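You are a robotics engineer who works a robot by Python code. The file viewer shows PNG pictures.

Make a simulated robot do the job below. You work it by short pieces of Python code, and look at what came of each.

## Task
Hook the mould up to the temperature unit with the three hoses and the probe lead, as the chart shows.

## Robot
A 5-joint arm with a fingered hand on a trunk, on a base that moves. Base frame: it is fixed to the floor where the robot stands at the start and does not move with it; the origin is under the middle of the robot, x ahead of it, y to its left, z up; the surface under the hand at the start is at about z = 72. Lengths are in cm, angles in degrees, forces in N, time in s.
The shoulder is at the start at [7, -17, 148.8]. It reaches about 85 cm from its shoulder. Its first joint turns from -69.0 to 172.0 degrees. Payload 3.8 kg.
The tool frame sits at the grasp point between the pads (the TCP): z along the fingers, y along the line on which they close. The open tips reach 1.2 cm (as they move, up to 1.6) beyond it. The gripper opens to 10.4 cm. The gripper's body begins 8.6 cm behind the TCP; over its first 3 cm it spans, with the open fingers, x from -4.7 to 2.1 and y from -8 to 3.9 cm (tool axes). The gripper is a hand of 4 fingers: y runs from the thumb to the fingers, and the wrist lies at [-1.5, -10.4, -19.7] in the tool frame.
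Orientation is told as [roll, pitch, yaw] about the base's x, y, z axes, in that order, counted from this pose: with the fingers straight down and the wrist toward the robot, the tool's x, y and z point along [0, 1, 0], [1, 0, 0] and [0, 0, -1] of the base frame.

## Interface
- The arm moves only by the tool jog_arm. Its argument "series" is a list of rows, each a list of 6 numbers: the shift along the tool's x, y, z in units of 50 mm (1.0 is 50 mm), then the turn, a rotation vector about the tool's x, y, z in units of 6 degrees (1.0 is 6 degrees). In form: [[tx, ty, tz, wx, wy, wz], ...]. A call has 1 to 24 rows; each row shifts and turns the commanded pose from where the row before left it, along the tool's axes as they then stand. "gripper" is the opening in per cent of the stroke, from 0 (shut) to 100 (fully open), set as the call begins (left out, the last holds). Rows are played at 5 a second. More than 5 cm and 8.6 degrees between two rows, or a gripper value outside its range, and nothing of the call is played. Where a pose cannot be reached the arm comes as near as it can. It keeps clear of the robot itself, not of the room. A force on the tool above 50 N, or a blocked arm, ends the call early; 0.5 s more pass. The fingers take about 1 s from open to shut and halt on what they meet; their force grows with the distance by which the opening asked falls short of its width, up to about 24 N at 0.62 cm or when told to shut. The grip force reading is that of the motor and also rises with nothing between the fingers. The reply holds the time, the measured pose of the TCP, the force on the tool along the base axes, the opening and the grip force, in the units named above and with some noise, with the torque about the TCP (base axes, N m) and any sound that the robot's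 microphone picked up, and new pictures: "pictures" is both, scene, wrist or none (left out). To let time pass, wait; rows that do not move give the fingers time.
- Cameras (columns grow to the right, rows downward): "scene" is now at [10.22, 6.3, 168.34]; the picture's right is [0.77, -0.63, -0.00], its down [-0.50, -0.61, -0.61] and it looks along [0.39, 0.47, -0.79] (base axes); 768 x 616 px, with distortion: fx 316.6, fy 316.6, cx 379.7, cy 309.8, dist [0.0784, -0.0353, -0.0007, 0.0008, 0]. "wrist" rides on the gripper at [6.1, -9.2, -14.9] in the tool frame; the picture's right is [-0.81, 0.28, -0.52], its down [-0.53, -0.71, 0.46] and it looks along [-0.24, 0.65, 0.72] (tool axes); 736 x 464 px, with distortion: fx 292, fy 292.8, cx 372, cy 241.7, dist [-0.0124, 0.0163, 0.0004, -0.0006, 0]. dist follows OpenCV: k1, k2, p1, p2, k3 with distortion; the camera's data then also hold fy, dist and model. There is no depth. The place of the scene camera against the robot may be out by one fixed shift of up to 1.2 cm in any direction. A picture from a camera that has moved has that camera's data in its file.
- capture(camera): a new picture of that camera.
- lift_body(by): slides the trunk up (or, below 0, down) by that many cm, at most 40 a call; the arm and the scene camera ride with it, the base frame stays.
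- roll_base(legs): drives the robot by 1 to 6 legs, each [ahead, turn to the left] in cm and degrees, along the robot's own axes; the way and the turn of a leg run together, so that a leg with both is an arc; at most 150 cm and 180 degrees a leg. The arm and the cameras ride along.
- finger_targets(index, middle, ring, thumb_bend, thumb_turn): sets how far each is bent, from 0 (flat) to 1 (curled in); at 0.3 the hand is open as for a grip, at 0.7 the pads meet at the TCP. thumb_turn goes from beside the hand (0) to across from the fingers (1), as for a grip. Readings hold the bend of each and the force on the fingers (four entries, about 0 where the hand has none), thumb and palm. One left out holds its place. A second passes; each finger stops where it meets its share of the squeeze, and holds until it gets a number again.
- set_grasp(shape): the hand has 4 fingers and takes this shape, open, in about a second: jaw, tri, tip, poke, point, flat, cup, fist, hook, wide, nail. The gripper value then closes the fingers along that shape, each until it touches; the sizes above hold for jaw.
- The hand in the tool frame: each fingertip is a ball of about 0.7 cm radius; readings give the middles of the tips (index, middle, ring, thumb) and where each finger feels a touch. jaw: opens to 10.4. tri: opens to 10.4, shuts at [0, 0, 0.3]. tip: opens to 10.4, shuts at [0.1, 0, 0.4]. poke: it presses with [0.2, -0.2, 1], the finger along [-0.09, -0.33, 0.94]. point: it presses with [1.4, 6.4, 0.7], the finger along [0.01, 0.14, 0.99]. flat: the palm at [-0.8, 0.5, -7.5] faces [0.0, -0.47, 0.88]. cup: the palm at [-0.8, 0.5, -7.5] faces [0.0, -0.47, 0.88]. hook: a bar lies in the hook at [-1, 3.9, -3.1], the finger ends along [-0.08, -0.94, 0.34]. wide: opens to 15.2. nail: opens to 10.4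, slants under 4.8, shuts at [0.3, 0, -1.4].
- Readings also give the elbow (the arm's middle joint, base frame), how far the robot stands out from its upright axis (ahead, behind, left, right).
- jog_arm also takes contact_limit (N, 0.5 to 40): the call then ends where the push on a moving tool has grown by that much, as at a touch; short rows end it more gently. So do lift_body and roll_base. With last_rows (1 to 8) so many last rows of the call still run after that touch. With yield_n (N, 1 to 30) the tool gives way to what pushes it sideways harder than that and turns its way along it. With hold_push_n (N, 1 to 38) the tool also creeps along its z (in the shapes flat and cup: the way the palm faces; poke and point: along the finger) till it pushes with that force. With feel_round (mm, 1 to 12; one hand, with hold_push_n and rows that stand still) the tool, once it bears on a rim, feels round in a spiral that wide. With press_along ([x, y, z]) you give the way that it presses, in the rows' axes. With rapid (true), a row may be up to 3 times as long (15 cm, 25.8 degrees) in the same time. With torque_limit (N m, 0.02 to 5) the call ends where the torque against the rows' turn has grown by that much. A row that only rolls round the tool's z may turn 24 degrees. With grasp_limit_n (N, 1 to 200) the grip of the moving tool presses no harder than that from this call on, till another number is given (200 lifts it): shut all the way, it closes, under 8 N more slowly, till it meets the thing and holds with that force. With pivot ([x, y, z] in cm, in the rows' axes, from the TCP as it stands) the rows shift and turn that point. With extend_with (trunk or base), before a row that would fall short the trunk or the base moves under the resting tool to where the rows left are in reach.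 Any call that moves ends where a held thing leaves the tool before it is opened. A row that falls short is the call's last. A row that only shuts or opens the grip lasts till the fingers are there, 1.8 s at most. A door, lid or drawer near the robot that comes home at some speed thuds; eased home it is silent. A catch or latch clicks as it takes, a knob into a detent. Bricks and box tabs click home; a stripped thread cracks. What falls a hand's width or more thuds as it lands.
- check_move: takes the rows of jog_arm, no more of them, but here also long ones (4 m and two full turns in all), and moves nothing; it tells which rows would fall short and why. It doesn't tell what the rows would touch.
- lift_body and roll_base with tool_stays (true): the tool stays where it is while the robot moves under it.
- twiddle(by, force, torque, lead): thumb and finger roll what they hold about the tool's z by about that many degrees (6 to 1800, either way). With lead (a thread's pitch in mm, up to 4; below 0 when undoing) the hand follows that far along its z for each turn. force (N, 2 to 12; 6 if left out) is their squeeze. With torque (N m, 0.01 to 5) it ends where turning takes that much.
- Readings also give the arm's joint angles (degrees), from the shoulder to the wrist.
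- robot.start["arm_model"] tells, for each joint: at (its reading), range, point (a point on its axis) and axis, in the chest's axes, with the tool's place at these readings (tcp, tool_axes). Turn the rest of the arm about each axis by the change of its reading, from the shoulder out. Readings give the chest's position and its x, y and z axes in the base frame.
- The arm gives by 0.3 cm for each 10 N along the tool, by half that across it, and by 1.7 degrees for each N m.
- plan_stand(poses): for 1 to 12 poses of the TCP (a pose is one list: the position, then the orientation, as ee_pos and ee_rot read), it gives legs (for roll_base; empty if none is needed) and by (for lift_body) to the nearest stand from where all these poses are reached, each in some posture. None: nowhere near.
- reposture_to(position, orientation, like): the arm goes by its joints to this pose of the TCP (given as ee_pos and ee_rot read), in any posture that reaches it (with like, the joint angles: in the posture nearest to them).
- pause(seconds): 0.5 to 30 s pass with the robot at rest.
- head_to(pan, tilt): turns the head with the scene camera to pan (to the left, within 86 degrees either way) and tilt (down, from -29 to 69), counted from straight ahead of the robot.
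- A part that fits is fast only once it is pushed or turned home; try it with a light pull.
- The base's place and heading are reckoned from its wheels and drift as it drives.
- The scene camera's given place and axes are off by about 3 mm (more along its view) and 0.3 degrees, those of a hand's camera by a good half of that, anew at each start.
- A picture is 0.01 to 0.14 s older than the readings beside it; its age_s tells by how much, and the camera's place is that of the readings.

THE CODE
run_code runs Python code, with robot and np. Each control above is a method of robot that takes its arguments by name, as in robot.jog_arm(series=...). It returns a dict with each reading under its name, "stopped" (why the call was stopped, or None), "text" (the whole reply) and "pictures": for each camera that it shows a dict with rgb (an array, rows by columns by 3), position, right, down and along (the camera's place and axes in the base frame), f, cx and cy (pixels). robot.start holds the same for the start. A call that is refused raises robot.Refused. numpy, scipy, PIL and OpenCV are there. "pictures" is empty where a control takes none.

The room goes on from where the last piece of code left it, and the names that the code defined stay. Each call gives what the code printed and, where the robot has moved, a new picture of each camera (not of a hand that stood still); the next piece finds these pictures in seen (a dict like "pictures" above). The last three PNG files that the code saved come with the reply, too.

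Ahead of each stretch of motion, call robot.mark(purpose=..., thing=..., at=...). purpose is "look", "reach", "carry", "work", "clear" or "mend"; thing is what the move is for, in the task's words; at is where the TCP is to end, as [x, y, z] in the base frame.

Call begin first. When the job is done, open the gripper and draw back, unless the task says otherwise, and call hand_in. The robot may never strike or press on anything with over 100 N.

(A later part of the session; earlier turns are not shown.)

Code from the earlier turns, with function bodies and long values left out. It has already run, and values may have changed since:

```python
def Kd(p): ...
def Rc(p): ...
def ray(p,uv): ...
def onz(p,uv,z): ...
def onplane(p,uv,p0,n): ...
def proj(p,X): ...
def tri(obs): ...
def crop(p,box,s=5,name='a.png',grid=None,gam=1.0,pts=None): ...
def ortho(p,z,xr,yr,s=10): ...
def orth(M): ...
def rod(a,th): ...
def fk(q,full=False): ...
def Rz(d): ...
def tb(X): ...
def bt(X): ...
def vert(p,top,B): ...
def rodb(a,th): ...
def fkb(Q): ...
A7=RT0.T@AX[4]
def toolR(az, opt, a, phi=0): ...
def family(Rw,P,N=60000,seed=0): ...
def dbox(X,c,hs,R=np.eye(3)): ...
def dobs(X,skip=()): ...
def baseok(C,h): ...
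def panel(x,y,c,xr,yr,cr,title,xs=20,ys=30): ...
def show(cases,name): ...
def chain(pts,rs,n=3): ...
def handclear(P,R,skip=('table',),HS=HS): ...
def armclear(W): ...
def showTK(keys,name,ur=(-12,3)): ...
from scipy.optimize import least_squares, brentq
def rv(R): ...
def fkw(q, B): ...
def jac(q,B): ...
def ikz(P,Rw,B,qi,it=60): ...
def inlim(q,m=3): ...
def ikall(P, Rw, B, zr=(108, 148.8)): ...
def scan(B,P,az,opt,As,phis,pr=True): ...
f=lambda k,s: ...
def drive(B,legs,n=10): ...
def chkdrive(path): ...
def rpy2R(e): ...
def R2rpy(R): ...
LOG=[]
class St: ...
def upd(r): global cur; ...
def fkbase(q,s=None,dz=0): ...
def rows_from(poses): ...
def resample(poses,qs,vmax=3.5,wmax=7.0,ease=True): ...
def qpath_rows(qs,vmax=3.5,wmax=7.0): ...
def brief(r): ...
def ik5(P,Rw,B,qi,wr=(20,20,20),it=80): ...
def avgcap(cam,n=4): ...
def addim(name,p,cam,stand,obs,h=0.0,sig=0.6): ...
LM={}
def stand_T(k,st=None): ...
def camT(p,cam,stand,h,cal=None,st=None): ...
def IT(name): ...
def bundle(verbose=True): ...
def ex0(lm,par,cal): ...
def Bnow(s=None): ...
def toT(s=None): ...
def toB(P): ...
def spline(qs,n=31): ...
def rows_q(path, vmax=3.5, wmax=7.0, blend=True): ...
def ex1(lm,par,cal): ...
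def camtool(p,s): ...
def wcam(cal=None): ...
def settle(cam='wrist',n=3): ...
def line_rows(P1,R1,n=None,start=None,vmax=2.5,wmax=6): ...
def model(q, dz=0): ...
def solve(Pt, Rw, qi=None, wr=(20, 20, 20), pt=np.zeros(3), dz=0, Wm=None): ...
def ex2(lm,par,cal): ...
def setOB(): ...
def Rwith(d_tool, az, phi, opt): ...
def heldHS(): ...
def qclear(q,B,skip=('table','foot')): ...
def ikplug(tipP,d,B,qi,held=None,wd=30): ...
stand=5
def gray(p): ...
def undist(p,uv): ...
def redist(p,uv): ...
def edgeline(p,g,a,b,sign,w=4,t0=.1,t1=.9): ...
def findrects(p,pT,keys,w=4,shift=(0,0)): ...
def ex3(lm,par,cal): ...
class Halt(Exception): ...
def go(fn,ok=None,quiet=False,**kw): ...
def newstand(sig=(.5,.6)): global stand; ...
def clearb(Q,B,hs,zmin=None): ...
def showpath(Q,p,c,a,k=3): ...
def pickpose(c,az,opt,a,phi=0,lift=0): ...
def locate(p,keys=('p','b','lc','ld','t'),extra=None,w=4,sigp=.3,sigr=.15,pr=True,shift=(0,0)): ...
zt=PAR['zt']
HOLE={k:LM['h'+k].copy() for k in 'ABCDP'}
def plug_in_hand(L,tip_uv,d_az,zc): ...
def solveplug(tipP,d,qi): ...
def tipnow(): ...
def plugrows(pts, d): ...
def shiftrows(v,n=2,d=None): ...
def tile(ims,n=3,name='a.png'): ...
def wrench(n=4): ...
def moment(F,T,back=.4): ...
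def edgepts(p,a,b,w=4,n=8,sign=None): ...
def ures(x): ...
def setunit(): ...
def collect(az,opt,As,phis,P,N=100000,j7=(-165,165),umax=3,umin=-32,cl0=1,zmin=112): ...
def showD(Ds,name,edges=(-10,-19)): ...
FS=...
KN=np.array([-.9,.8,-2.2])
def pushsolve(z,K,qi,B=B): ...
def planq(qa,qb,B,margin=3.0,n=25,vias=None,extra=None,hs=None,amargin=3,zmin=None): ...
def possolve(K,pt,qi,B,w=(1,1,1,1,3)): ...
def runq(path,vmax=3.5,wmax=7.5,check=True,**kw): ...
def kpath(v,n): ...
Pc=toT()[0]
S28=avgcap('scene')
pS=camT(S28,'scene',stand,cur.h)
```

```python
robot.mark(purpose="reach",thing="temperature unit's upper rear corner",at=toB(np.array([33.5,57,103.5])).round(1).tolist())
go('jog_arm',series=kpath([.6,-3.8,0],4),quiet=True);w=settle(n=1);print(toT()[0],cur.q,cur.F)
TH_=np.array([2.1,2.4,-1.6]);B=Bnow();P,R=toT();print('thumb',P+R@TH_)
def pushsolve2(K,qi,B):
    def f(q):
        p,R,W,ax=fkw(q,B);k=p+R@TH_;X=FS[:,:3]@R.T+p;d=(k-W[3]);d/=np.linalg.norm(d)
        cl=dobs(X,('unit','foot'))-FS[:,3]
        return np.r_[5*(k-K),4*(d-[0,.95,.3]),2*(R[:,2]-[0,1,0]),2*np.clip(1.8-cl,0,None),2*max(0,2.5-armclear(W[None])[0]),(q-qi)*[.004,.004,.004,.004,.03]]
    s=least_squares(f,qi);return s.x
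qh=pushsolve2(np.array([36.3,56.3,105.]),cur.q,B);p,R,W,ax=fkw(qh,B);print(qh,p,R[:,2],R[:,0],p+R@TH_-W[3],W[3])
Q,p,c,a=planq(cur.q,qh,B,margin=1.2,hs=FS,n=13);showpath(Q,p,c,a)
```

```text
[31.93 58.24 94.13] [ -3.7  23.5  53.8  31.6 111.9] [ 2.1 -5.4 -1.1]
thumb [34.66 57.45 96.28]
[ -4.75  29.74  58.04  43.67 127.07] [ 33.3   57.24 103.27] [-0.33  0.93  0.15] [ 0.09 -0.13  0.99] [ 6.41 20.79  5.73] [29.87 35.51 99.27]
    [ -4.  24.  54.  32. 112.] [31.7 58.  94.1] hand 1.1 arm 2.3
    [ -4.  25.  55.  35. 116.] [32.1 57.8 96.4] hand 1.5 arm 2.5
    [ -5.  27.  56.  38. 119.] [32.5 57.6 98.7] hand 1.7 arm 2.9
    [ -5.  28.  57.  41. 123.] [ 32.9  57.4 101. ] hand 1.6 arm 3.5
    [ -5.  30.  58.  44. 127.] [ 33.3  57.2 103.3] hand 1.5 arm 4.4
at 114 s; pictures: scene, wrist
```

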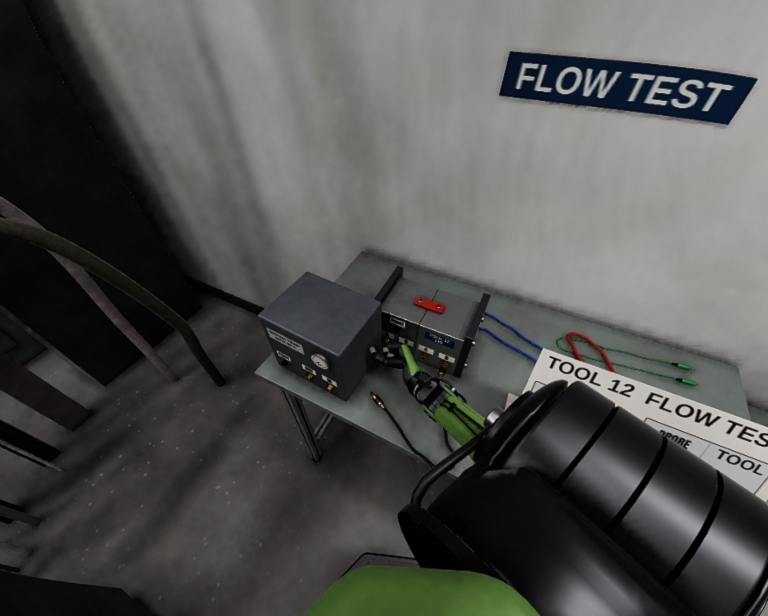

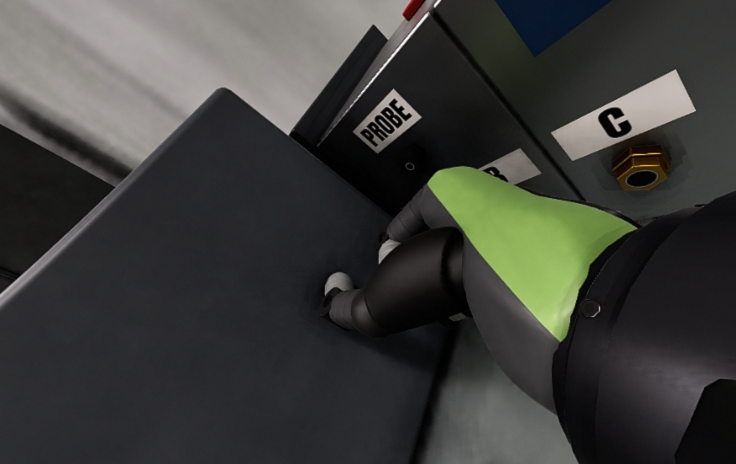

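```python
print(cur.r['text']);print([s.r['bend'] for s in LOG[-9:]])
```

```text
time_s: 114.3
ee_pos: [17.31, 63.25, 94.1]
ee_rot: [82.6, 3.3, 25.4]
force: [2.1, -5.4, -1.1]
torque: [0.1, 0.03, 0.02]
finger_gap: 9.59
gripper_force: 0.1
shape: fist
bend: [1.0, 1.0, 1.0, 0.68, 0.85]
finger forces: [0.1, 0.1, 0.0, 0.0, 4.8, 0.0]
fingertips: [[0.68, -0.59, -5.85], [-1.02, -0.74, -5.7], [-2.45, -0.92, -6.34], [1.94, -0.34, -0.45]]
touch: [-, -, -, [2.16, -0.16, 0.38]]
joint angles: [-3.7, 23.5, 0.0, 53.8, 0.0, 31.6, 111.9]
elbow: [5.53, 22.73, 114.78]
joints allow a turn about the tool's z of: [0.0, -10.0]
trunk travel left (down, up): [-91.1, 2.9]
robot x, y, heading: [-25.84, 20.01, 80.1]
stands out: [50.7, 27.2, 30.9, 43.9]
chest position: [-25.79, 19.74, 145.9]
chest axes: [[0.1675, 0.9859, 0.0009], [-0.9859, 0.1675, 0.0007], [0.0005, -0.001, 1.0]]
head pan, tilt: [-39.9, 48.1]
[[0.58, 0.58, 0.95, 0.57, 1.0], [0.97, 0.98, 0.97, 0.91, 0.63], [1.0, 1.0, 1.0, 0.87, 0.85], [1.0, 1.0, 1.0, 0.85, 0.85], [1.0, 1.0, 1.0, 0.87, 0.85], [1.0, 1.0, 1.0, 0.87, 0.85], [1.0, 1.0, 1.0, 0.87, 0.85], [1.0, 1.0, 1.0, 0.87, 0.85], [1.0, 1.0, 1.0, 0.68, 0.85]]
at 114 s; pictures: none, as the robot has not moved
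```

```python
import inspect, types
names=[k for k,v in globals().items() if isinstance(v,types.FunctionType)]
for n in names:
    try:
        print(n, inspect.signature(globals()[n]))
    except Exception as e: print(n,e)
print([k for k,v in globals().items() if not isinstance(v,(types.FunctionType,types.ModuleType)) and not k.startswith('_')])
from PIL import Image
s=robot.capture(camera='scene'); w=robot.capture(camera='wrist')
print(s.keys())
Image.fromarray(s['pictures']['scene']['rgb']).resize((1536,1232),Image.LANCZOS).save('s.png')
Image.fromarray(w['pictures']['wrist']['rgb']).resize((1472,928),Image.LANCZOS).save('w.png')
print(cur['text'])
```

```text
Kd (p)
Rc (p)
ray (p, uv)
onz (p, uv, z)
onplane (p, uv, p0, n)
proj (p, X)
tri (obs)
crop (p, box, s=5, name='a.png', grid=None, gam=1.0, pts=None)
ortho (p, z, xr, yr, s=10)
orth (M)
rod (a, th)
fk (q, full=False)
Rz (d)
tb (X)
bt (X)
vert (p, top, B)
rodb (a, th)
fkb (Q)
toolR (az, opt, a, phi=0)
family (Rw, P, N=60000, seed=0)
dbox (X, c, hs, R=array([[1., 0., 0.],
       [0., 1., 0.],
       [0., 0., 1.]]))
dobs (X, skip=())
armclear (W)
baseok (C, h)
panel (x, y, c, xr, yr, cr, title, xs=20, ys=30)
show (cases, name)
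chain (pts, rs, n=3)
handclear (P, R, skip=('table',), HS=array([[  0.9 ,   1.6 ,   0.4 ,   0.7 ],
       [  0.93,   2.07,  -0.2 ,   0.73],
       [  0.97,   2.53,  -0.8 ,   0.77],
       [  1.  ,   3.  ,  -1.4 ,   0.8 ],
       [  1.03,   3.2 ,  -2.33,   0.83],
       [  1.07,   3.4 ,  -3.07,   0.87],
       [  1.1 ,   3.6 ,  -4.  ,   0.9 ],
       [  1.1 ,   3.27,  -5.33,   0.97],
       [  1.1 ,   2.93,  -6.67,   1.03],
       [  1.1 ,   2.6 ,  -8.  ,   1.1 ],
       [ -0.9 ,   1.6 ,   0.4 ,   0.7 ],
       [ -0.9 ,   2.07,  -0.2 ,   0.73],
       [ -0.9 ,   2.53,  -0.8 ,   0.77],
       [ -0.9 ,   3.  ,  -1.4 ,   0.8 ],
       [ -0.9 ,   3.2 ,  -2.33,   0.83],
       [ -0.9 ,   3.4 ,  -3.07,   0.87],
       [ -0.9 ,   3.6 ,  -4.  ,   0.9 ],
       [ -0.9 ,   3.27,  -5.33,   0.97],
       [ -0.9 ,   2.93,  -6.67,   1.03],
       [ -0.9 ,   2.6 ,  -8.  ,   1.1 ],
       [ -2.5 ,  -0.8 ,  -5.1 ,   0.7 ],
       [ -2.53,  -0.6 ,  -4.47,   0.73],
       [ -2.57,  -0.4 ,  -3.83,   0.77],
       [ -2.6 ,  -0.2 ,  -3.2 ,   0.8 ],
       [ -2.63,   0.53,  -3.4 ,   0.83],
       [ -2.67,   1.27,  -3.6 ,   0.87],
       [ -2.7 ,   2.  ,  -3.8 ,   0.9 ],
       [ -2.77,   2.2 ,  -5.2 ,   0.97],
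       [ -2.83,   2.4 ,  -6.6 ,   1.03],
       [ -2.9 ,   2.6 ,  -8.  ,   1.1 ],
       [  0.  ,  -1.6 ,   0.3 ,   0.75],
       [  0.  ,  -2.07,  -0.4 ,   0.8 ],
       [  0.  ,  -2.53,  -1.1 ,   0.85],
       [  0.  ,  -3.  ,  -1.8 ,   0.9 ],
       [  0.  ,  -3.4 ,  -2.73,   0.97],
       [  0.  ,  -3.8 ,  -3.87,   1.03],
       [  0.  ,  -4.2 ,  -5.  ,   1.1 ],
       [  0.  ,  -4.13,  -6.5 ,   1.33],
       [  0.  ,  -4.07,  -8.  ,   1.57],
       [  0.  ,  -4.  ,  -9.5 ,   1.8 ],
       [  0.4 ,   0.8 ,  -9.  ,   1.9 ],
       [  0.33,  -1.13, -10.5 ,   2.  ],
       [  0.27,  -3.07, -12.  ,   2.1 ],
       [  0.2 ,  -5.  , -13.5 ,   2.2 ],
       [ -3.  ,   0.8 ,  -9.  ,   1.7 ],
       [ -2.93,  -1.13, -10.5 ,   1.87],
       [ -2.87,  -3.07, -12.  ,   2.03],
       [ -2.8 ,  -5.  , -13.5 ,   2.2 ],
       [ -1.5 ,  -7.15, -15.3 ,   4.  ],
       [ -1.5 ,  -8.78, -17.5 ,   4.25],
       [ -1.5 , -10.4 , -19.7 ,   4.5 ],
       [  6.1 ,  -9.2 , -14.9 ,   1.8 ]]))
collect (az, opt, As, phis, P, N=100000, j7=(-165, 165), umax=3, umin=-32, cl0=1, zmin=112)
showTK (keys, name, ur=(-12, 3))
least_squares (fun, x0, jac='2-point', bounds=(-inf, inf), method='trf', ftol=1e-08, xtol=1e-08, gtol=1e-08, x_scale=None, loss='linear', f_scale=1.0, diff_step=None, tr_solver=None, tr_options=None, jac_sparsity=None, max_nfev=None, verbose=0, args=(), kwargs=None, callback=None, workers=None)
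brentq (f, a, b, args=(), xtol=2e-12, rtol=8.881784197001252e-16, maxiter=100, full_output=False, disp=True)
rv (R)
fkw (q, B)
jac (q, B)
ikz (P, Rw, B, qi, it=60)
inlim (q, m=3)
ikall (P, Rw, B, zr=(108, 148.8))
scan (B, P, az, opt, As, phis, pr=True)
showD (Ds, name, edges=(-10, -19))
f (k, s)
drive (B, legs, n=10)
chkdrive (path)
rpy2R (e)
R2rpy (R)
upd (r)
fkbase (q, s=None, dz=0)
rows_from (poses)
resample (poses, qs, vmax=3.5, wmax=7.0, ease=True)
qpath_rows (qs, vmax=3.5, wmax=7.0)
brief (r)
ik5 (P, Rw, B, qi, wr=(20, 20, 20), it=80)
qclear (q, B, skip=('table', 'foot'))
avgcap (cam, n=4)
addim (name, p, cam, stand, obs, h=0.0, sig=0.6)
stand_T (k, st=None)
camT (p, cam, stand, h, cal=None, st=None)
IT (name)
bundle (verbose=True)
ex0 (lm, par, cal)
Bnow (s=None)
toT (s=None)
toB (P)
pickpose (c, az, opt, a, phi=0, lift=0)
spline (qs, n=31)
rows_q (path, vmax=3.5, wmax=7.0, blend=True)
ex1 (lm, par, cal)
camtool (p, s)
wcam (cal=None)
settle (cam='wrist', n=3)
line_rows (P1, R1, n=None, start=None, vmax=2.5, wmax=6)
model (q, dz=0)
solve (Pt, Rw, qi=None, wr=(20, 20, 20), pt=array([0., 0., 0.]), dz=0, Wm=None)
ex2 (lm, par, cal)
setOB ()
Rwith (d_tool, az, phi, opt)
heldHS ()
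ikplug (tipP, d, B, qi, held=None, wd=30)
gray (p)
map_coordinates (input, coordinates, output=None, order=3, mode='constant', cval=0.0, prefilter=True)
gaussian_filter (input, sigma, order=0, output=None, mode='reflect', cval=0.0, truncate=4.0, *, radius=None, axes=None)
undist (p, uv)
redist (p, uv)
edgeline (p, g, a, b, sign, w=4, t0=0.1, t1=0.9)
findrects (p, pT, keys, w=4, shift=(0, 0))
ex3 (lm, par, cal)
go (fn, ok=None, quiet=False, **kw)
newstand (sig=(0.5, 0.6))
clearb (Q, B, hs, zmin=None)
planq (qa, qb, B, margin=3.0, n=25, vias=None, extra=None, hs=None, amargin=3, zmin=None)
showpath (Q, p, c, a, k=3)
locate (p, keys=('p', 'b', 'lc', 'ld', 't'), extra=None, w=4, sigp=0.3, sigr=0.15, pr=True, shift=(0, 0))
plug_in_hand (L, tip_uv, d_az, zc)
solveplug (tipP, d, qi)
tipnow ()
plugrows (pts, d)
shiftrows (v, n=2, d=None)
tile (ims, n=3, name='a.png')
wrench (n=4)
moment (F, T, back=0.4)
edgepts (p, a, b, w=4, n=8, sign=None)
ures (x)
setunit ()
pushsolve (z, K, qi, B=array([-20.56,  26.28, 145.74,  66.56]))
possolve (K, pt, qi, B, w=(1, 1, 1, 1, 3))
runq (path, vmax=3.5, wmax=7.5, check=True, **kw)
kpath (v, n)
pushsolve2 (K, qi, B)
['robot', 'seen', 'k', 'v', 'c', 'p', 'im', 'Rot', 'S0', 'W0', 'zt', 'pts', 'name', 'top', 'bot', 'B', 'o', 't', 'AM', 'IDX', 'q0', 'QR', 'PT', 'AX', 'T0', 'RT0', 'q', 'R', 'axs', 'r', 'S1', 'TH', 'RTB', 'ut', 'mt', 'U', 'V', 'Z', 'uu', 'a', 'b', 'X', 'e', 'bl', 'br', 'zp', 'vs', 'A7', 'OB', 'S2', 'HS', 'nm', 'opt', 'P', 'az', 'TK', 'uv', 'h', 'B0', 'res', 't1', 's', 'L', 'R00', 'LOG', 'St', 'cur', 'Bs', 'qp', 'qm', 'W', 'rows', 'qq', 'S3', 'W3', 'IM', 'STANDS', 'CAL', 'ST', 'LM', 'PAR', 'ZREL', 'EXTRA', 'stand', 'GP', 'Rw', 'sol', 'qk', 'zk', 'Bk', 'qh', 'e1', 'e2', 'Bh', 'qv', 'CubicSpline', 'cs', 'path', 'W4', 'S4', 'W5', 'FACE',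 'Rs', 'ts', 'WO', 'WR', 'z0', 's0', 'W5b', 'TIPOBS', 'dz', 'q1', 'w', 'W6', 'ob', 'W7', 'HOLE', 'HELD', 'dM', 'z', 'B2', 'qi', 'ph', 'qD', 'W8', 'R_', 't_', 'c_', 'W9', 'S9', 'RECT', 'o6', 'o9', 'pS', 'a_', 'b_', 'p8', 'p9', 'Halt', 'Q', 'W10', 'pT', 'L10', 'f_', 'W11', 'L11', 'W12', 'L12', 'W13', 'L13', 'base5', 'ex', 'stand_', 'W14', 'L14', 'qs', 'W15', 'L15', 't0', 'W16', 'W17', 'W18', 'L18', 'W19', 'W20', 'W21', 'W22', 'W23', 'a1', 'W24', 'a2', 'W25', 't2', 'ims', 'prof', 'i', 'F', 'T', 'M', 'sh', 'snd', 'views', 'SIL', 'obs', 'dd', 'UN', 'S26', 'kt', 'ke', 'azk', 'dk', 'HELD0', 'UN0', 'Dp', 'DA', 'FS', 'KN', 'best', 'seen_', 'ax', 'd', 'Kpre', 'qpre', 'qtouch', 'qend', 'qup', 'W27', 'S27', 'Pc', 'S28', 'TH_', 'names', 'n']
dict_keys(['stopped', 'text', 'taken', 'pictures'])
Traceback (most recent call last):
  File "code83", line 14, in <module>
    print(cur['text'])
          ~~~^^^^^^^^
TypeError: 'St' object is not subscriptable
at 114 s; pictures: s.png, w.png
```

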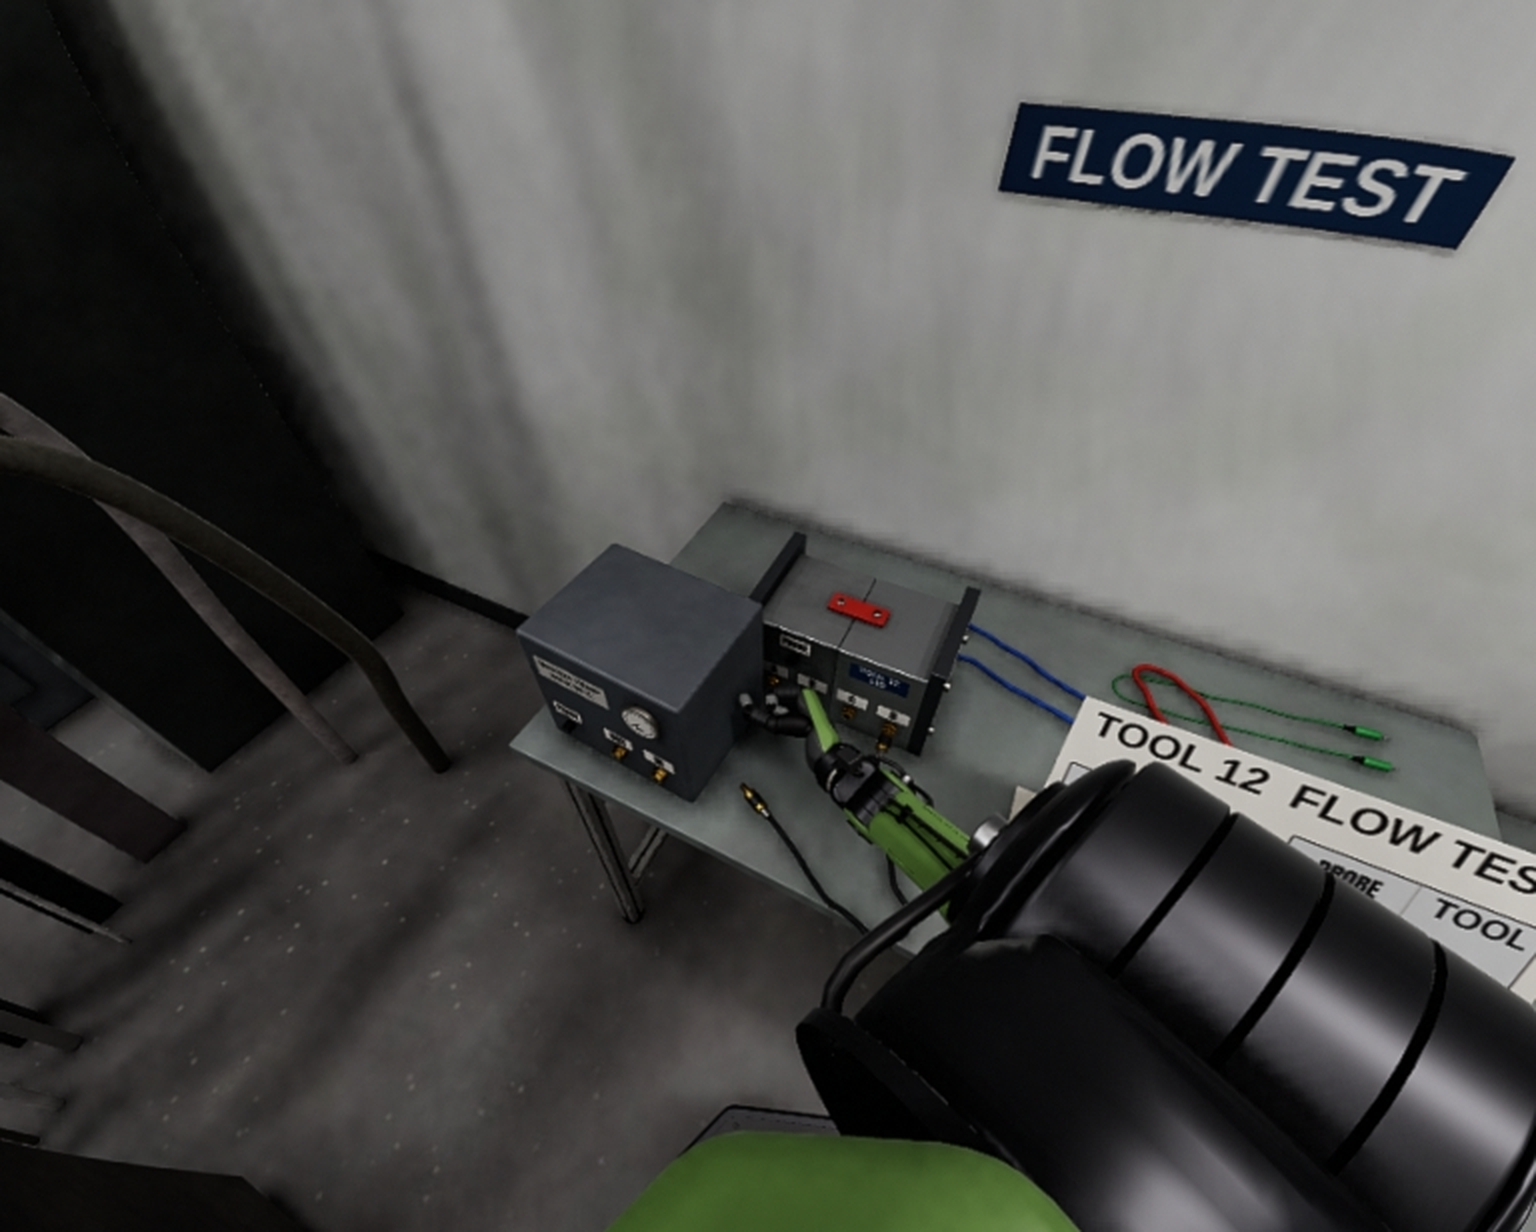

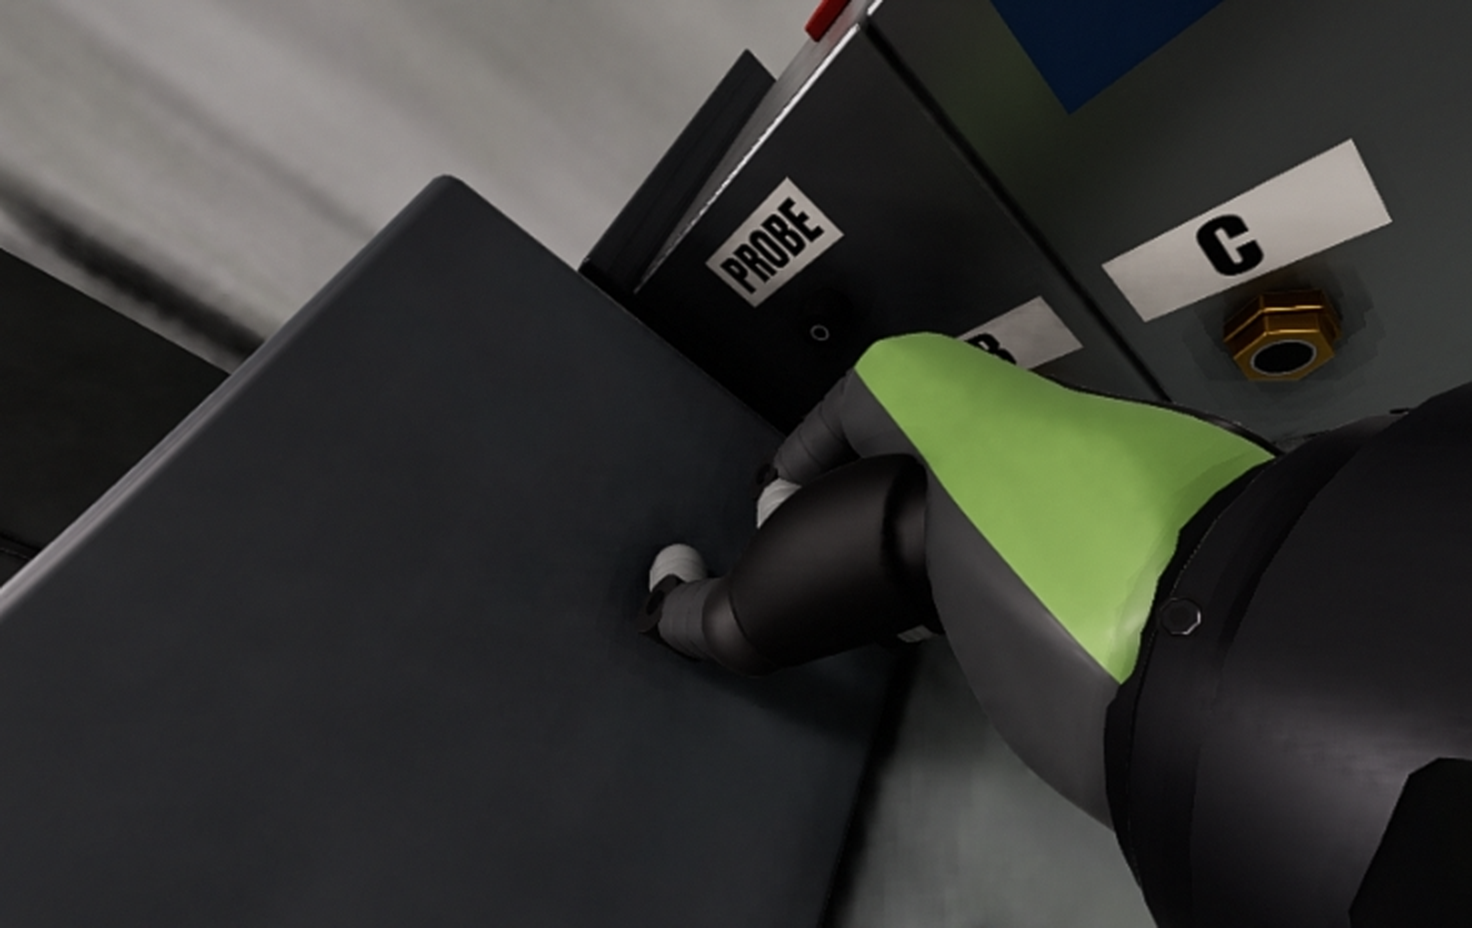

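```python
dA=lambda th: np.array([np.cos(np.radians(th)),np.sin(np.radians(th)),0])
gA=HOLE['A']-dA(14)*3.2+[0,-.13,0]
DsA=[]
for ph in (55,62,70,78):
    D=collect(14,1,[12],[ph],gA,N=300000,umin=-45,cl0=0.5)
    print(ph,len(D),[round(handclear(gA-.45*toolR(14,1,12,ph)[:,2],toolR(14,1,12,ph),skip=s),2) for s in (('foot',),('foot','unit'))])
    if len(D): print(np.percentile(D,[0,10,50,90,100],axis=0).round(1))
    DsA.append(('A phi%d'%ph,D))
Dp=collect(65.7,1,[10,12],[-6,0,6],[23.7,51.5,zt+.9],N=60000,umin=-45)
showD(DsA[1:]+[('pick',Dp)],'a.png',edges=(-12,-24))
```

```text
55 600 [-0.0, 1.78]
[[ -38.3   -9.   112.4    8.5  -59.9   -8.    25.  -109.6 -151.1    0.5   12.    55. ]
 [  -9.5   -3.7  123.6   52.9    0.9   -7.5   34.4  -98.7  137.8    1.9   12.    55. ]
 [  -4.2    7.3  135.3   59.2   26.5   -5.6   69.7  -78.8  145.4    5.7   12.    55. ]
 [   1.7   22.   145.1   67.6   51.9   -1.9  105.5  -57.   152.1    5.7   12.    55. ]
 [   3.    76.4  148.   129.4  119.3  140.   128.8   51.1  156.7    5.7   12.    55. ]]
62 702 [0.17, 1.71]
[[ -41.4   -0.9  112.    -2.8  -60.    -8.    25.1  -83.9 -154.1    0.7   12.    62. ]
 [ -31.    18.5  115.7   18.4  -59.6   40.4   35.2  -28.1 -136.9    4.4   12.    62. ]
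 [ -18.8   34.3  124.9   65.4  -57.3  125.2   90.7    9.1 -111.5    4.4   12.    62. ]
 [  -0.6   71.3  146.8  109.8  -52.5  137.5  120.2   47.4  -72.4    4.4   12.    62. ]
 [   3.    97.5  148.   129.9   30.9  140.   135.    64.4  152.4    4.4   12.    62. ]]
70 3987 [0.37, 0.51]
[[ -44.6  -11.3  112.     2.5  -60.    29.7   25.1  -45.8 -159.2    1.2   12.    70. ]
 [ -32.5    1.9  116.1   39.4  -59.2   46.5   39.5  -27.6 -137.7    2.7   12.    70. ]
 [ -17.    30.6  129.4   84.4  -56.2   89.9   86.8    8.3 -114.1    2.7   12.    70. ]
 [  -1.1   63.3  145.2  106.9  -48.7  128.9  121.9   50.9  -65.3    2.7   12.    70. ]
 [   3.    97.7  148.   130.   -37.9  140.   134.9   84.6  -43.8    2.7   12.    70. ]]
78 5126 [-1.32, -1.32]
[[ -43.7  -22.   112.    10.5  -60.    27.5   25.   -35.5 -162.2    0.5   12.    78. ]
 [ -31.6   -0.4  115.3   35.8  -58.    44.6   36.1  -10.6 -143.5    1.1   12.    78. ]
 [ -18.1   41.3  130.7   78.7  -51.4   78.1   75.3   22.3 -123.6    1.1   12.    78. ]
 [  -5.6   69.7  145.2  107.9  -43.4  114.3  112.5   62.3  -72.9    1.1   12.    78. ]
 [   3.    98.6  148.   130.   -28.4  139.8  134.8   93.   -45.8    1.1   12.    78. ]]
at 114 s; pictures: a.png
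```

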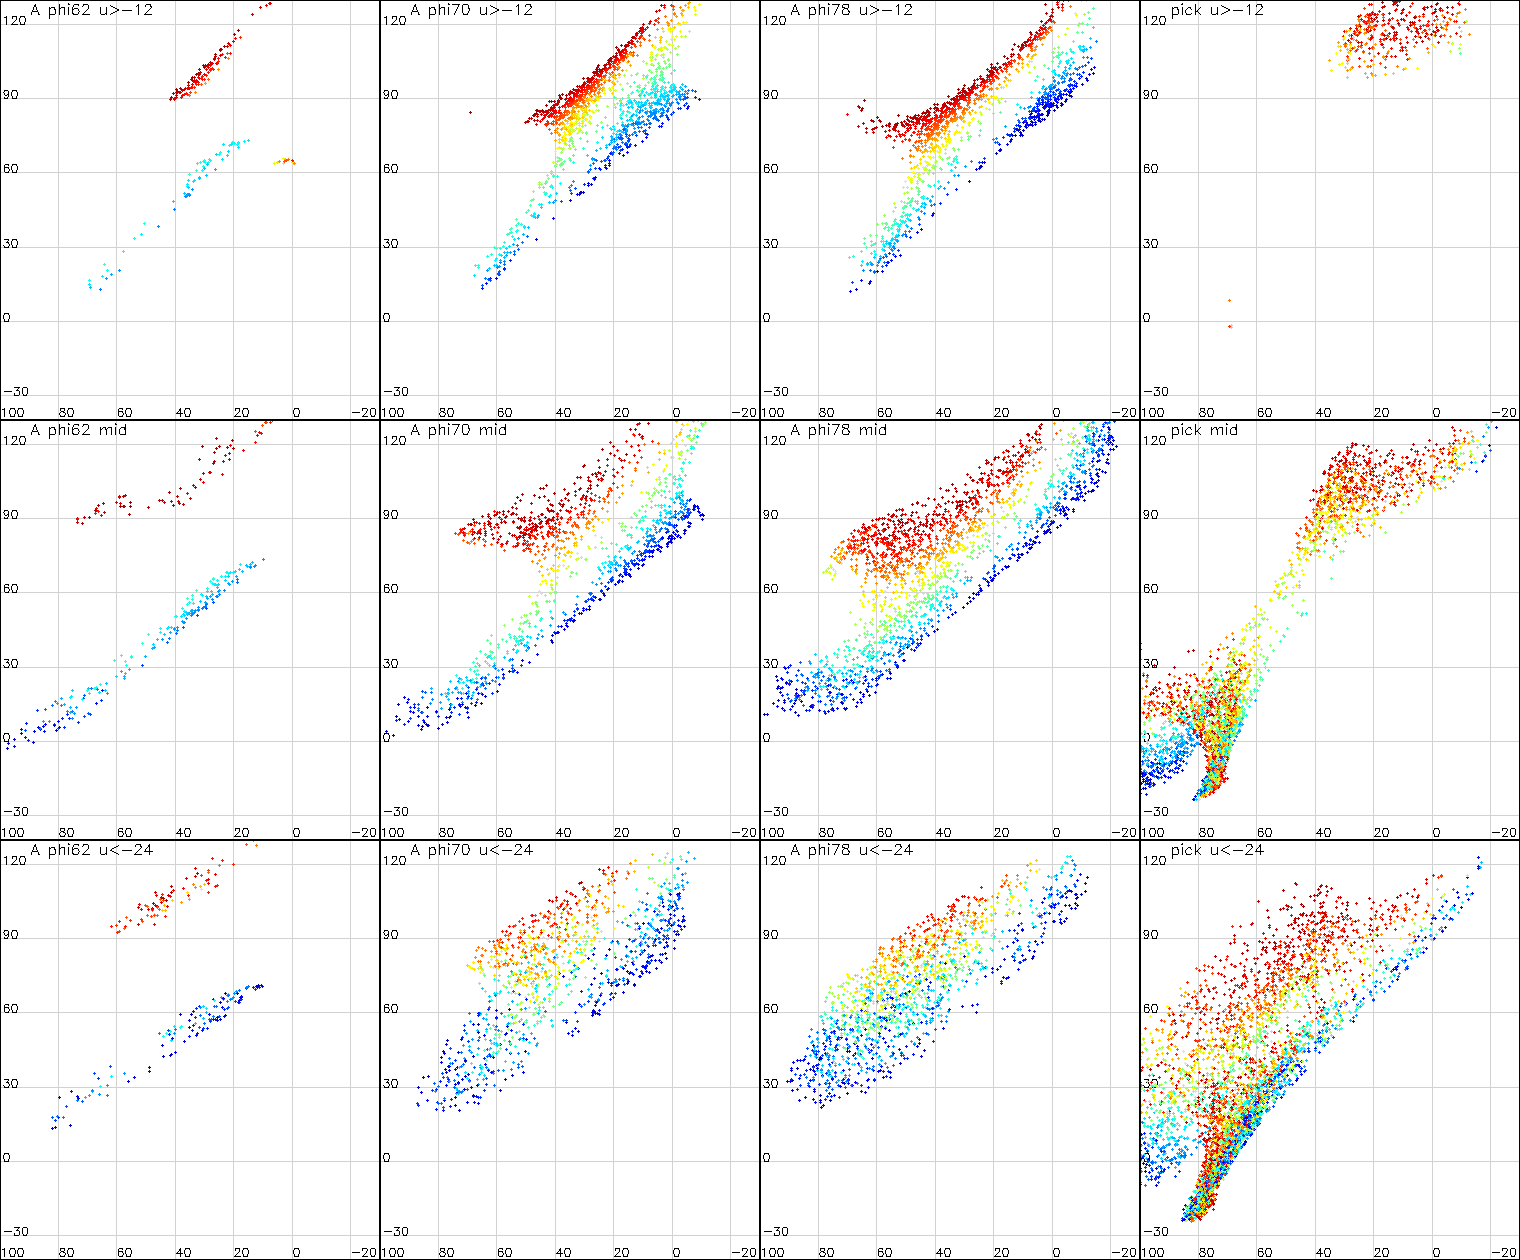

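```python
np.set_printoptions(suppress=True,linewidth=170)
Dp=collect(65.7,1,[10,14],[-8,0,8],[23.7,51.5,zt+.9],N=100000,umin=-45,j7=(-168,168))
for nm,m in (('j7<-60',Dp[:,8]<-60),('-60..60',abs(Dp[:,8])<60),('>60',Dp[:,8]>60)):
    print(nm,m.sum())
    if m.sum(): print(np.percentile(Dp[m],[0,10,50,90,100],axis=0).round(0))
DA=collect(14,1,[12],[66,68,70],gA,N=300000,umin=-45,cl0=1.5)
from scipy.spatial import cKDTree
# nearest pairs: same base spot, any heading
tr=cKDTree(np.c_[Dp[:,:2]/2,Dp[:,3]/10,Dp[:,4:9]/40,Dp[:,2]/15])
dd,ii=tr.query(np.c_[DA[:,:2]/2,DA[:,3]/10,DA[:,4:9]/40,DA[:,2]/15])
for k in np.argsort(dd)[:300:12]: print(dd[k].round(1),DA[k].round(0),Dp[ii[k]].round(0))
```

```text
j7<-60 0
-60..60 8762
[[ -45.   41.  112.  -24.  -33.   -8.   25. -110.  -35.    4.   10.   -8.]
 [ -42.   62.  118.  -16.  -14.   -5.   57.  -95.   12.    6.   10.   -8.]
 [ -32.   72.  132.   -1.   11.    7.   97.  -66.   29.    7.   10.    0.]
 [ -18.   79.  145.   19.   34.   22.  125.  -38.   53.    8.   14.    8.]
 [ -10.  102.  148.   68.  119.  123.  135.  -13.   60.    8.   14.    8.]]
>60 13930
[[ -45.  -23.  112.  -32.  -60.   17.   25. -110.   60.    1.   10.   -8.]
 [ -42.   17.  119.    3.  -57.   29.   52.  -98.   73.    6.   10.   -8.]
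 [ -29.   60.  135.   44.  -42.   48.   96.  -59.  131.    7.   14.    0.]
 [ -14.  103.  145.  107.    6.  112.  125.    7.  157.    8.   14.    8.]
 [   3.  129.  148.  130.   57.  140.  135.   61.  168.    8.   14.    8.]]
5.6 [ -14.   75.  119.    9.  -52.  132.  102.   28. -123.    4.   12.   66.] [-14.  74. 142.  -4. -22.   9. 106. -38.  31.   8.  14.  -8.]
5.7 [ -14.   72.  117.   10.  -49.  134.  107.   25. -119.    4.   12.   66.] [-14.  72. 140.   4. -25.  14. 113. -50.  43.   7.  14.   0.]
5.7 [ -14.   66.  124.   22.  -56.  123.  109.   13. -121.    4.   12.   66.] [-14.  66. 140.  11. -24.  12. 116. -62.  48.   7.  14.   8.]
5.7 [ -14.   71.  123.   17.  -55.  121.  103.   24. -126.    3.   12.   70.] [-14.  72. 140.   4. -25.  14. 113. -50.  43.   7.  14.   0.]
5.7 [ -15.   69.  126.   22.  -59.  120.  104.   17. -125.    4.   12.   66.] [-14.  69. 144.  11. -23.  16. 108. -57.  50.   6.  10.   8.]
5.7 [ -15.   70.  120.   16.  -52.  125.  103.   26. -122.    3.   12.   70.] [-16.  71. 141.   2. -20.  11. 110. -51.  39.   7.  14.   0.]
5.7 [ -17.   75.  117.   13.  -51.  127.   95.   37. -122.    3.   12.   70.] [-18.  75. 138.  -0. -20.  16. 111. -45.  40.   8.  14.  -8.]
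5.7 [ -18.   72.  121.   18.  -55.  124.   97.   29. -123.    3.   12.   68.] [-17.  72. 144.   6. -20.  15. 103. -45.  45.   7.  14.   0.]
5.8 [ -18.   77.  118.   13.  -53.  127.   90.   39. -124.    3.   12.   68.] [-18.  77. 140.   3. -21.  21. 106. -40.  47.   8.  14.  -8.]
5.8 [ -17.   78.  121.   14.  -56.  124.   90.   37. -127.    3.   12.   68.] [-16.  78. 140.   1. -23.  21. 107. -39.  46.   8.  14.  -8.]
5.8 [ -15.   62.  121.   23.  -52.  128.  112.   12. -115.    4.   12.   66.] [-16.  63. 135.  19. -27.  20. 127. -73.  63.   7.  14.   8.]
5.8 [ -19.   75.  113.   11.  -48.  135.   94.   39. -117.    4.   12.   66.] [-19.  76. 139.   1. -19.  17. 108. -44.  41.   8.  14.  -8.]
5.8 [ -18.   77.  116.   13.  -51.  127.   89.   43. -123.    3.   12.   70.] [-18.  77. 140.   3. -21.  21. 106. -40.  47.   8.  14.  -8.]
5.8 [ -21.   71.  118.   18.  -52.  129.   93.   33. -118.    4.   12.   66.] [-20.  71. 144.   9. -16.  16.  99. -45.  47.   7.  14.   0.]
5.8 [  -9.   64.  126.   22.  -58.  121.  119.    1. -124.    4.   12.   66.] [-11.  66. 135.  14. -33.  19. 131. -68.  58.   7.  14.   8.]
5.8 [ -22.   69.  120.   22.  -54.  126.   92.   31. -118.    4.   12.   66.] [-22.  70. 139.  10. -15.  17. 109. -57.  49.   7.  14.   0.]
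5.8 [ -19.   62.  117.   22.  -48.  130.  105.   23. -111.    3.   12.   68.] [-19.  63. 138.  16. -18.  15. 117. -69.  55.   7.  14.   8.]
5.8 [ -19.   72.  112.   11.  -45.  137.   98.   36. -114.    4.   12.   66.] [-19.  73. 132.  -1. -17.  14. 121. -58.  37.   8.  14.  -8.]
5.8 [ -20.   61.  124.   32.  -56.  117.  101.   17. -117.    3.   12.   68.] [-21.  61. 138.  24. -22.  21. 116. -68.  67.   7.  14.   8.]
5.8 [ -21.   65.  124.   29.  -57.  117.   95.   24. -120.    3.   12.   68.] [-21.  65. 146.  16. -14.  13.  97. -53.  52.   7.  14.   8.]
5.8 [ -20.   65.  118.   22.  -50.  128.  100.   26. -114.    3.   12.   68.] [-20.  65. 142.  11. -14.  10. 106. -62.  46.   7.  14.   8.]
5.9 [ -23.   63.  121.   29.  -54.  122.   96.   26. -115.    3.   12.   68.] [-22.  63. 145.  22. -17.  18.  98. -54.  62.   7.  14.   8.]
5.9 [ -22.   64.  123.   31.  -55.  116.   93.   27. -119.    3.   12.   70.] [-22.  63. 145.  22. -17.  18.  98. -54.  62.   7.  14.   8.]
5.9 [ -18.   80.  114.   10.  -50.  129.   86.   48. -123.    3.   12.   70.] [-19.  80. 143.   5. -21.  25.  97. -32.  52.   8.  14.  -8.]
5.9 [ -22.   63.  116.   24.  -48.  129.   98.   29. -111.    3.   12.   68.] [-22.  63. 142.  15. -13.  13. 104. -61.  51.   7.  14.   8.]
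at 114 s; pictures: none, as the robot has not moved
```

```python
def collect2(az,opt,As,phis,P,N=100000,umax=3,umin=-45,cl0=1,zmin=105,q2min=-21,j7=(-170,170),hmax=180,back=.45):
    out=[]
    for k,(a,ph) in enumerate([(a,ph) for a in As for ph in phis]):
        Rw=toolR(az,opt,a,ph)
        Q,C,h,W,e=family(Rw,np.array(P,float)-back*Rw[:,2],N,k)
        ok=(C[:,0]<umax)&(C[:,0]>umin)&(np.hypot(C[:,0]-20.7,C[:,1]-85.5)>36)&(np.hypot(C[:,0]-20.7,C[:,1]+30)>35)&(C[:,2]<148)&(C[:,2]>zmin)&(abs(h)<hmax)&(Q[:,1]>q2min)&(Q[:,0]>-62)&(Q[:,1]<142)&(Q[:,2]>18)&(Q[:,2]<138)&(Q[:,4]>j7[0])&(Q[:,4]<j7[1])
        Q,C,h,W=Q[ok],C[ok],h[ok],W[ok]
        if len(Q)==0: continue
        cl=armclear(W);ok=cl>cl0
        out.append(np.c_[C,h,Q,cl,np.full(len(Q),a),np.full(len(Q),ph)][ok])
    return np.vstack(out) if out else np.zeros((0,12))
print(A7)
DAp={}
for ph in (55,60,65,70):
    D=collect2(14,1,[12],[ph],gA,N=300000,j7=(0,170));DAp[ph]=D
    print(ph,len(D))
    if len(D):
        print(np.percentile(D,[0,10,50,90,100],axis=0).round(1))
        print(D[np.argsort(-D[:,5])[:4]].round(1))
```

```text
[0.  0.6 0.8]
55 2777
[[ -43.6  -11.6  105.1  -18.3  -15.   -21.    18.  -109.9   57.3    1.    12.    55. ]
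 [ -20.5   -1.3  113.2   16.4    0.7  -18.7   25.7 -102.9  100.6    3.5   12.    55. ]
 [ -11.4   16.5  132.6   42.7   35.4  -12.    61.4  -84.5  129.7    5.7   12.    55. ]
 [  -0.5   38.4  144.6   65.7   72.2   -3.2  105.5  -62.2  147.8    5.7   12.    55. ]
 [   3.    65.6  148.   177.1  119.8  141.8  133.1  -43.2  156.7    5.7   12.    55. ]]
[[ -23.8    9.2  123.4  158.8  119.1  141.8   21.4  -78.4   96.7    5.7   12.    55. ]
 [ -11.7   -5.8  114.4  176.5  112.2  141.7   28.   -85.7  115.7    5.7   12.    55. ]
 [ -18.6    6.   108.2  166.5  116.3  141.7   48.9 -105.8  104.9    5.7   12.    55. ]
 [ -21.6    5.2  121.4  162.7  117.4  141.4   22.4  -79.6  101.3    5.7   12.    55. ]]
60 1944
[[ -42.7  -14.6  105.  -179.9  -11.5  -21.    18.  -109.9   60.4    1.    12.    60. ]
 [ -14.4   -3.3  113.4   29.8    4.9  -19.7   27.4 -101.1  112.     2.7   12.    60. ]
 [  -7.5   10.4  131.8   45.8   33.   -14.7   63.3  -80.2  133.7    4.8   12.    60. ]
 [   0.3   27.5  144.5   65.2   68.4   -6.2  103.2  -56.4  147.4    4.8   12.    60. ]
 [   3.    58.8  148.   179.2  120.   140.7  132.7  -38.2  155.1    4.8   12.    60. ]]
[[  -7.9   -7.9  111.6  179.2  118.8  140.7   43.3  -93.5  117.3    4.8   12.    60. ]
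 [  -6.7   -7.   107.5 -179.9  118.2  140.7   51.4 -101.7  118.4    4.8   12.    60. ]
 [ -11.4   -4.3  109.6  174.1  119.6  139.2   48.1  -99.3  113.6    4.8   12.    60. ]
 [  -9.1   -9.7  121.2  175.7  118.7  139.2   21.8  -73.1  115.4    4.8   12.    60. ]]
65 918
[[ -40.   -16.2  105.    36.3   -3.5  -21.    18.3 -109.2   58.     1.    12.    65. ]
 [  -9.    -3.1  117.6   39.9    9.5  -20.4   26.7  -95.1  123.8    2.4   12.    65. ]
 [  -3.     5.6  132.7   47.5   30.2  -17.2   63.   -73.6  137.8    3.7   12.    65. ]
 [   1.5   17.5  144.    58.2   53.9  -12.2   98.9  -48.7  145.8    3.7   12.    65. ]
 [   3.    66.9  148.   168.6  120.   129.2  123.3  -34.   149.4    3.7   12.    65. ]]
[[-11.  -12.  110.9 168.6 119.5 129.2  34.9 -86.6 117.3   3.7  12.   65. ]
 [-11.  -11.5 109.  168.6 119.2 128.9  38.3 -90.1 117.7   3.7  12.   65. ]
 [-10.4 -11.9 107.  168.5 118.1 127.8  40.2 -92.7 119.    3.7  12.   65. ]
 [-11.2 -12.  108.4 167.5 118.3 127.5  37.1 -89.9 118.3   3.7  12.   65. ]]
70 141
[[-21.6 -18.2 105.   46.6   7.6 -21.   19.8 -97.1 115.    1.   12.   70. ]
 [ -3.2  -2.6 120.9  47.6  15.1 -20.7  48.4 -90.3 134.6   1.2  12.   70. ]
 [  0.3   2.6 128.7  50.1  25.1 -19.4  74.5 -75.5 140.    2.7  12.   70. ]
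 [  2.6   9.8 136.4  56.5  41.3 -16.3  99.3 -61.2 145.1   2.7  12.   70. ]
 [  3.   14.7 141.4 158.2 119.7 116.4 110.6 -46.7 146.6   2.7  12.   70. ]]
[[-13.2 -15.7 106.4 158.2 119.7 116.4  30.2 -84.2 119.4   2.7  12.   70. ]
 [-12.6 -16.6 105.5 157.9 118.6 114.9  29.5 -84.1 120.9   2.7  12.   70. ]
 [-14.4 -16.9 108.7 153.8 118.7 112.5  19.8 -76.2 119.5   2.7  12.   70. ]
 [-16.7 -13.9 105.  151.9 119.1 112.   28.  -85.1 118.1   2.7  12.   70. ]]
at 114 s; pictures: none, as the robot has not moved
```

```python
def chkq(qb,via=None,n=24):
    path=spline([cur.q]+([via] if via is not None else [])+[qb],n+1)
    rows=rows_from([fkbase(q) for q in path]);return robot.check_move(series=rows)['text']
for qb in ([30,-5,63,-75,135],[30,-10,63,-75,135],[30,-15,63,-75,135],[45,-10,50,-70,135],[45,-15,50,-70,135],[55,-15,35,-55,135],[55,-19,35,-55,135]):
    print(qb,chkq(qb)[:420].replace('\n',' | '));print()
```

```text
[30, -5, 63, -75, 135] every row is in reach | fingertips at the last pose, as now bent (base frame): [[-3.6, 78.8, 101.0], [-5.0, 78.0, 100.8], [-6.0, 76.8, 101.1], [-4.4, 83.3, 98.0]]

[30, -10, 63, -75, 135] every row is in reach | fingertips at the last pose, as now bent (base frame): [[-9.3, 79.4, 101.6], [-10.7, 78.6, 101.5], [-11.7, 77.3, 101.8], [-10.6, 83.9, 98.7]]

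[30, -15, 63, -75, 135] would fall short: row 23, 24 (row 23: the arm would meet the robot's body; short by 1.7 cm and 2.0 degrees; no clear posture reaches the last pose from here; with extend_with the robot looks for a place from which the rows are in reach) | fingertips at the last pose, as now bent (base frame): [[-15.0, 79.8, 102.5], [-16.4, 78.9, 102.5], [-17.3, 77.6, 102.9], [-16.7, 84.2, 99.8]]

[45, -10, 50, -70, 135] every row is in reach | fingertips at the last pose, as now bent (base frame): [[-8.8, 87.6, 109.5], [-10.2, 86.8, 109.2], [-11.1, 85.5, 109.4], [-10.1, 92.4, 107.1]]

[45, -15, 50, -70, 135] every row is in reach | fingertips at the last pose, as now bent (base frame): [[-14.9, 87.8, 110.3], [-16.3, 86.8, 110.2], [-17.1, 85.5, 110.3], [-16.7, 92.5, 108.1]]

[55, -15, 35, -55, 135] every row is in reach | fingertips at the last pose, as now bent (base frame): [[-15.2, 93.2, 114.3], [-16.6, 92.3, 113.9], [-17.4, 90.9, 113.9], [-16.9, 98.2, 112.9]]

[55, -19, 35, -55, 135] every row is in reach | fingertips at the last pose, as now bent (base frame): [[-20.4, 92.8, 115.1], [-21.7, 91.9, 114.8], [-22.5, 90.5, 114.7], [-22.4, 97.8, 113.8]]
at 114 s; pictures: scene, wrist
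```

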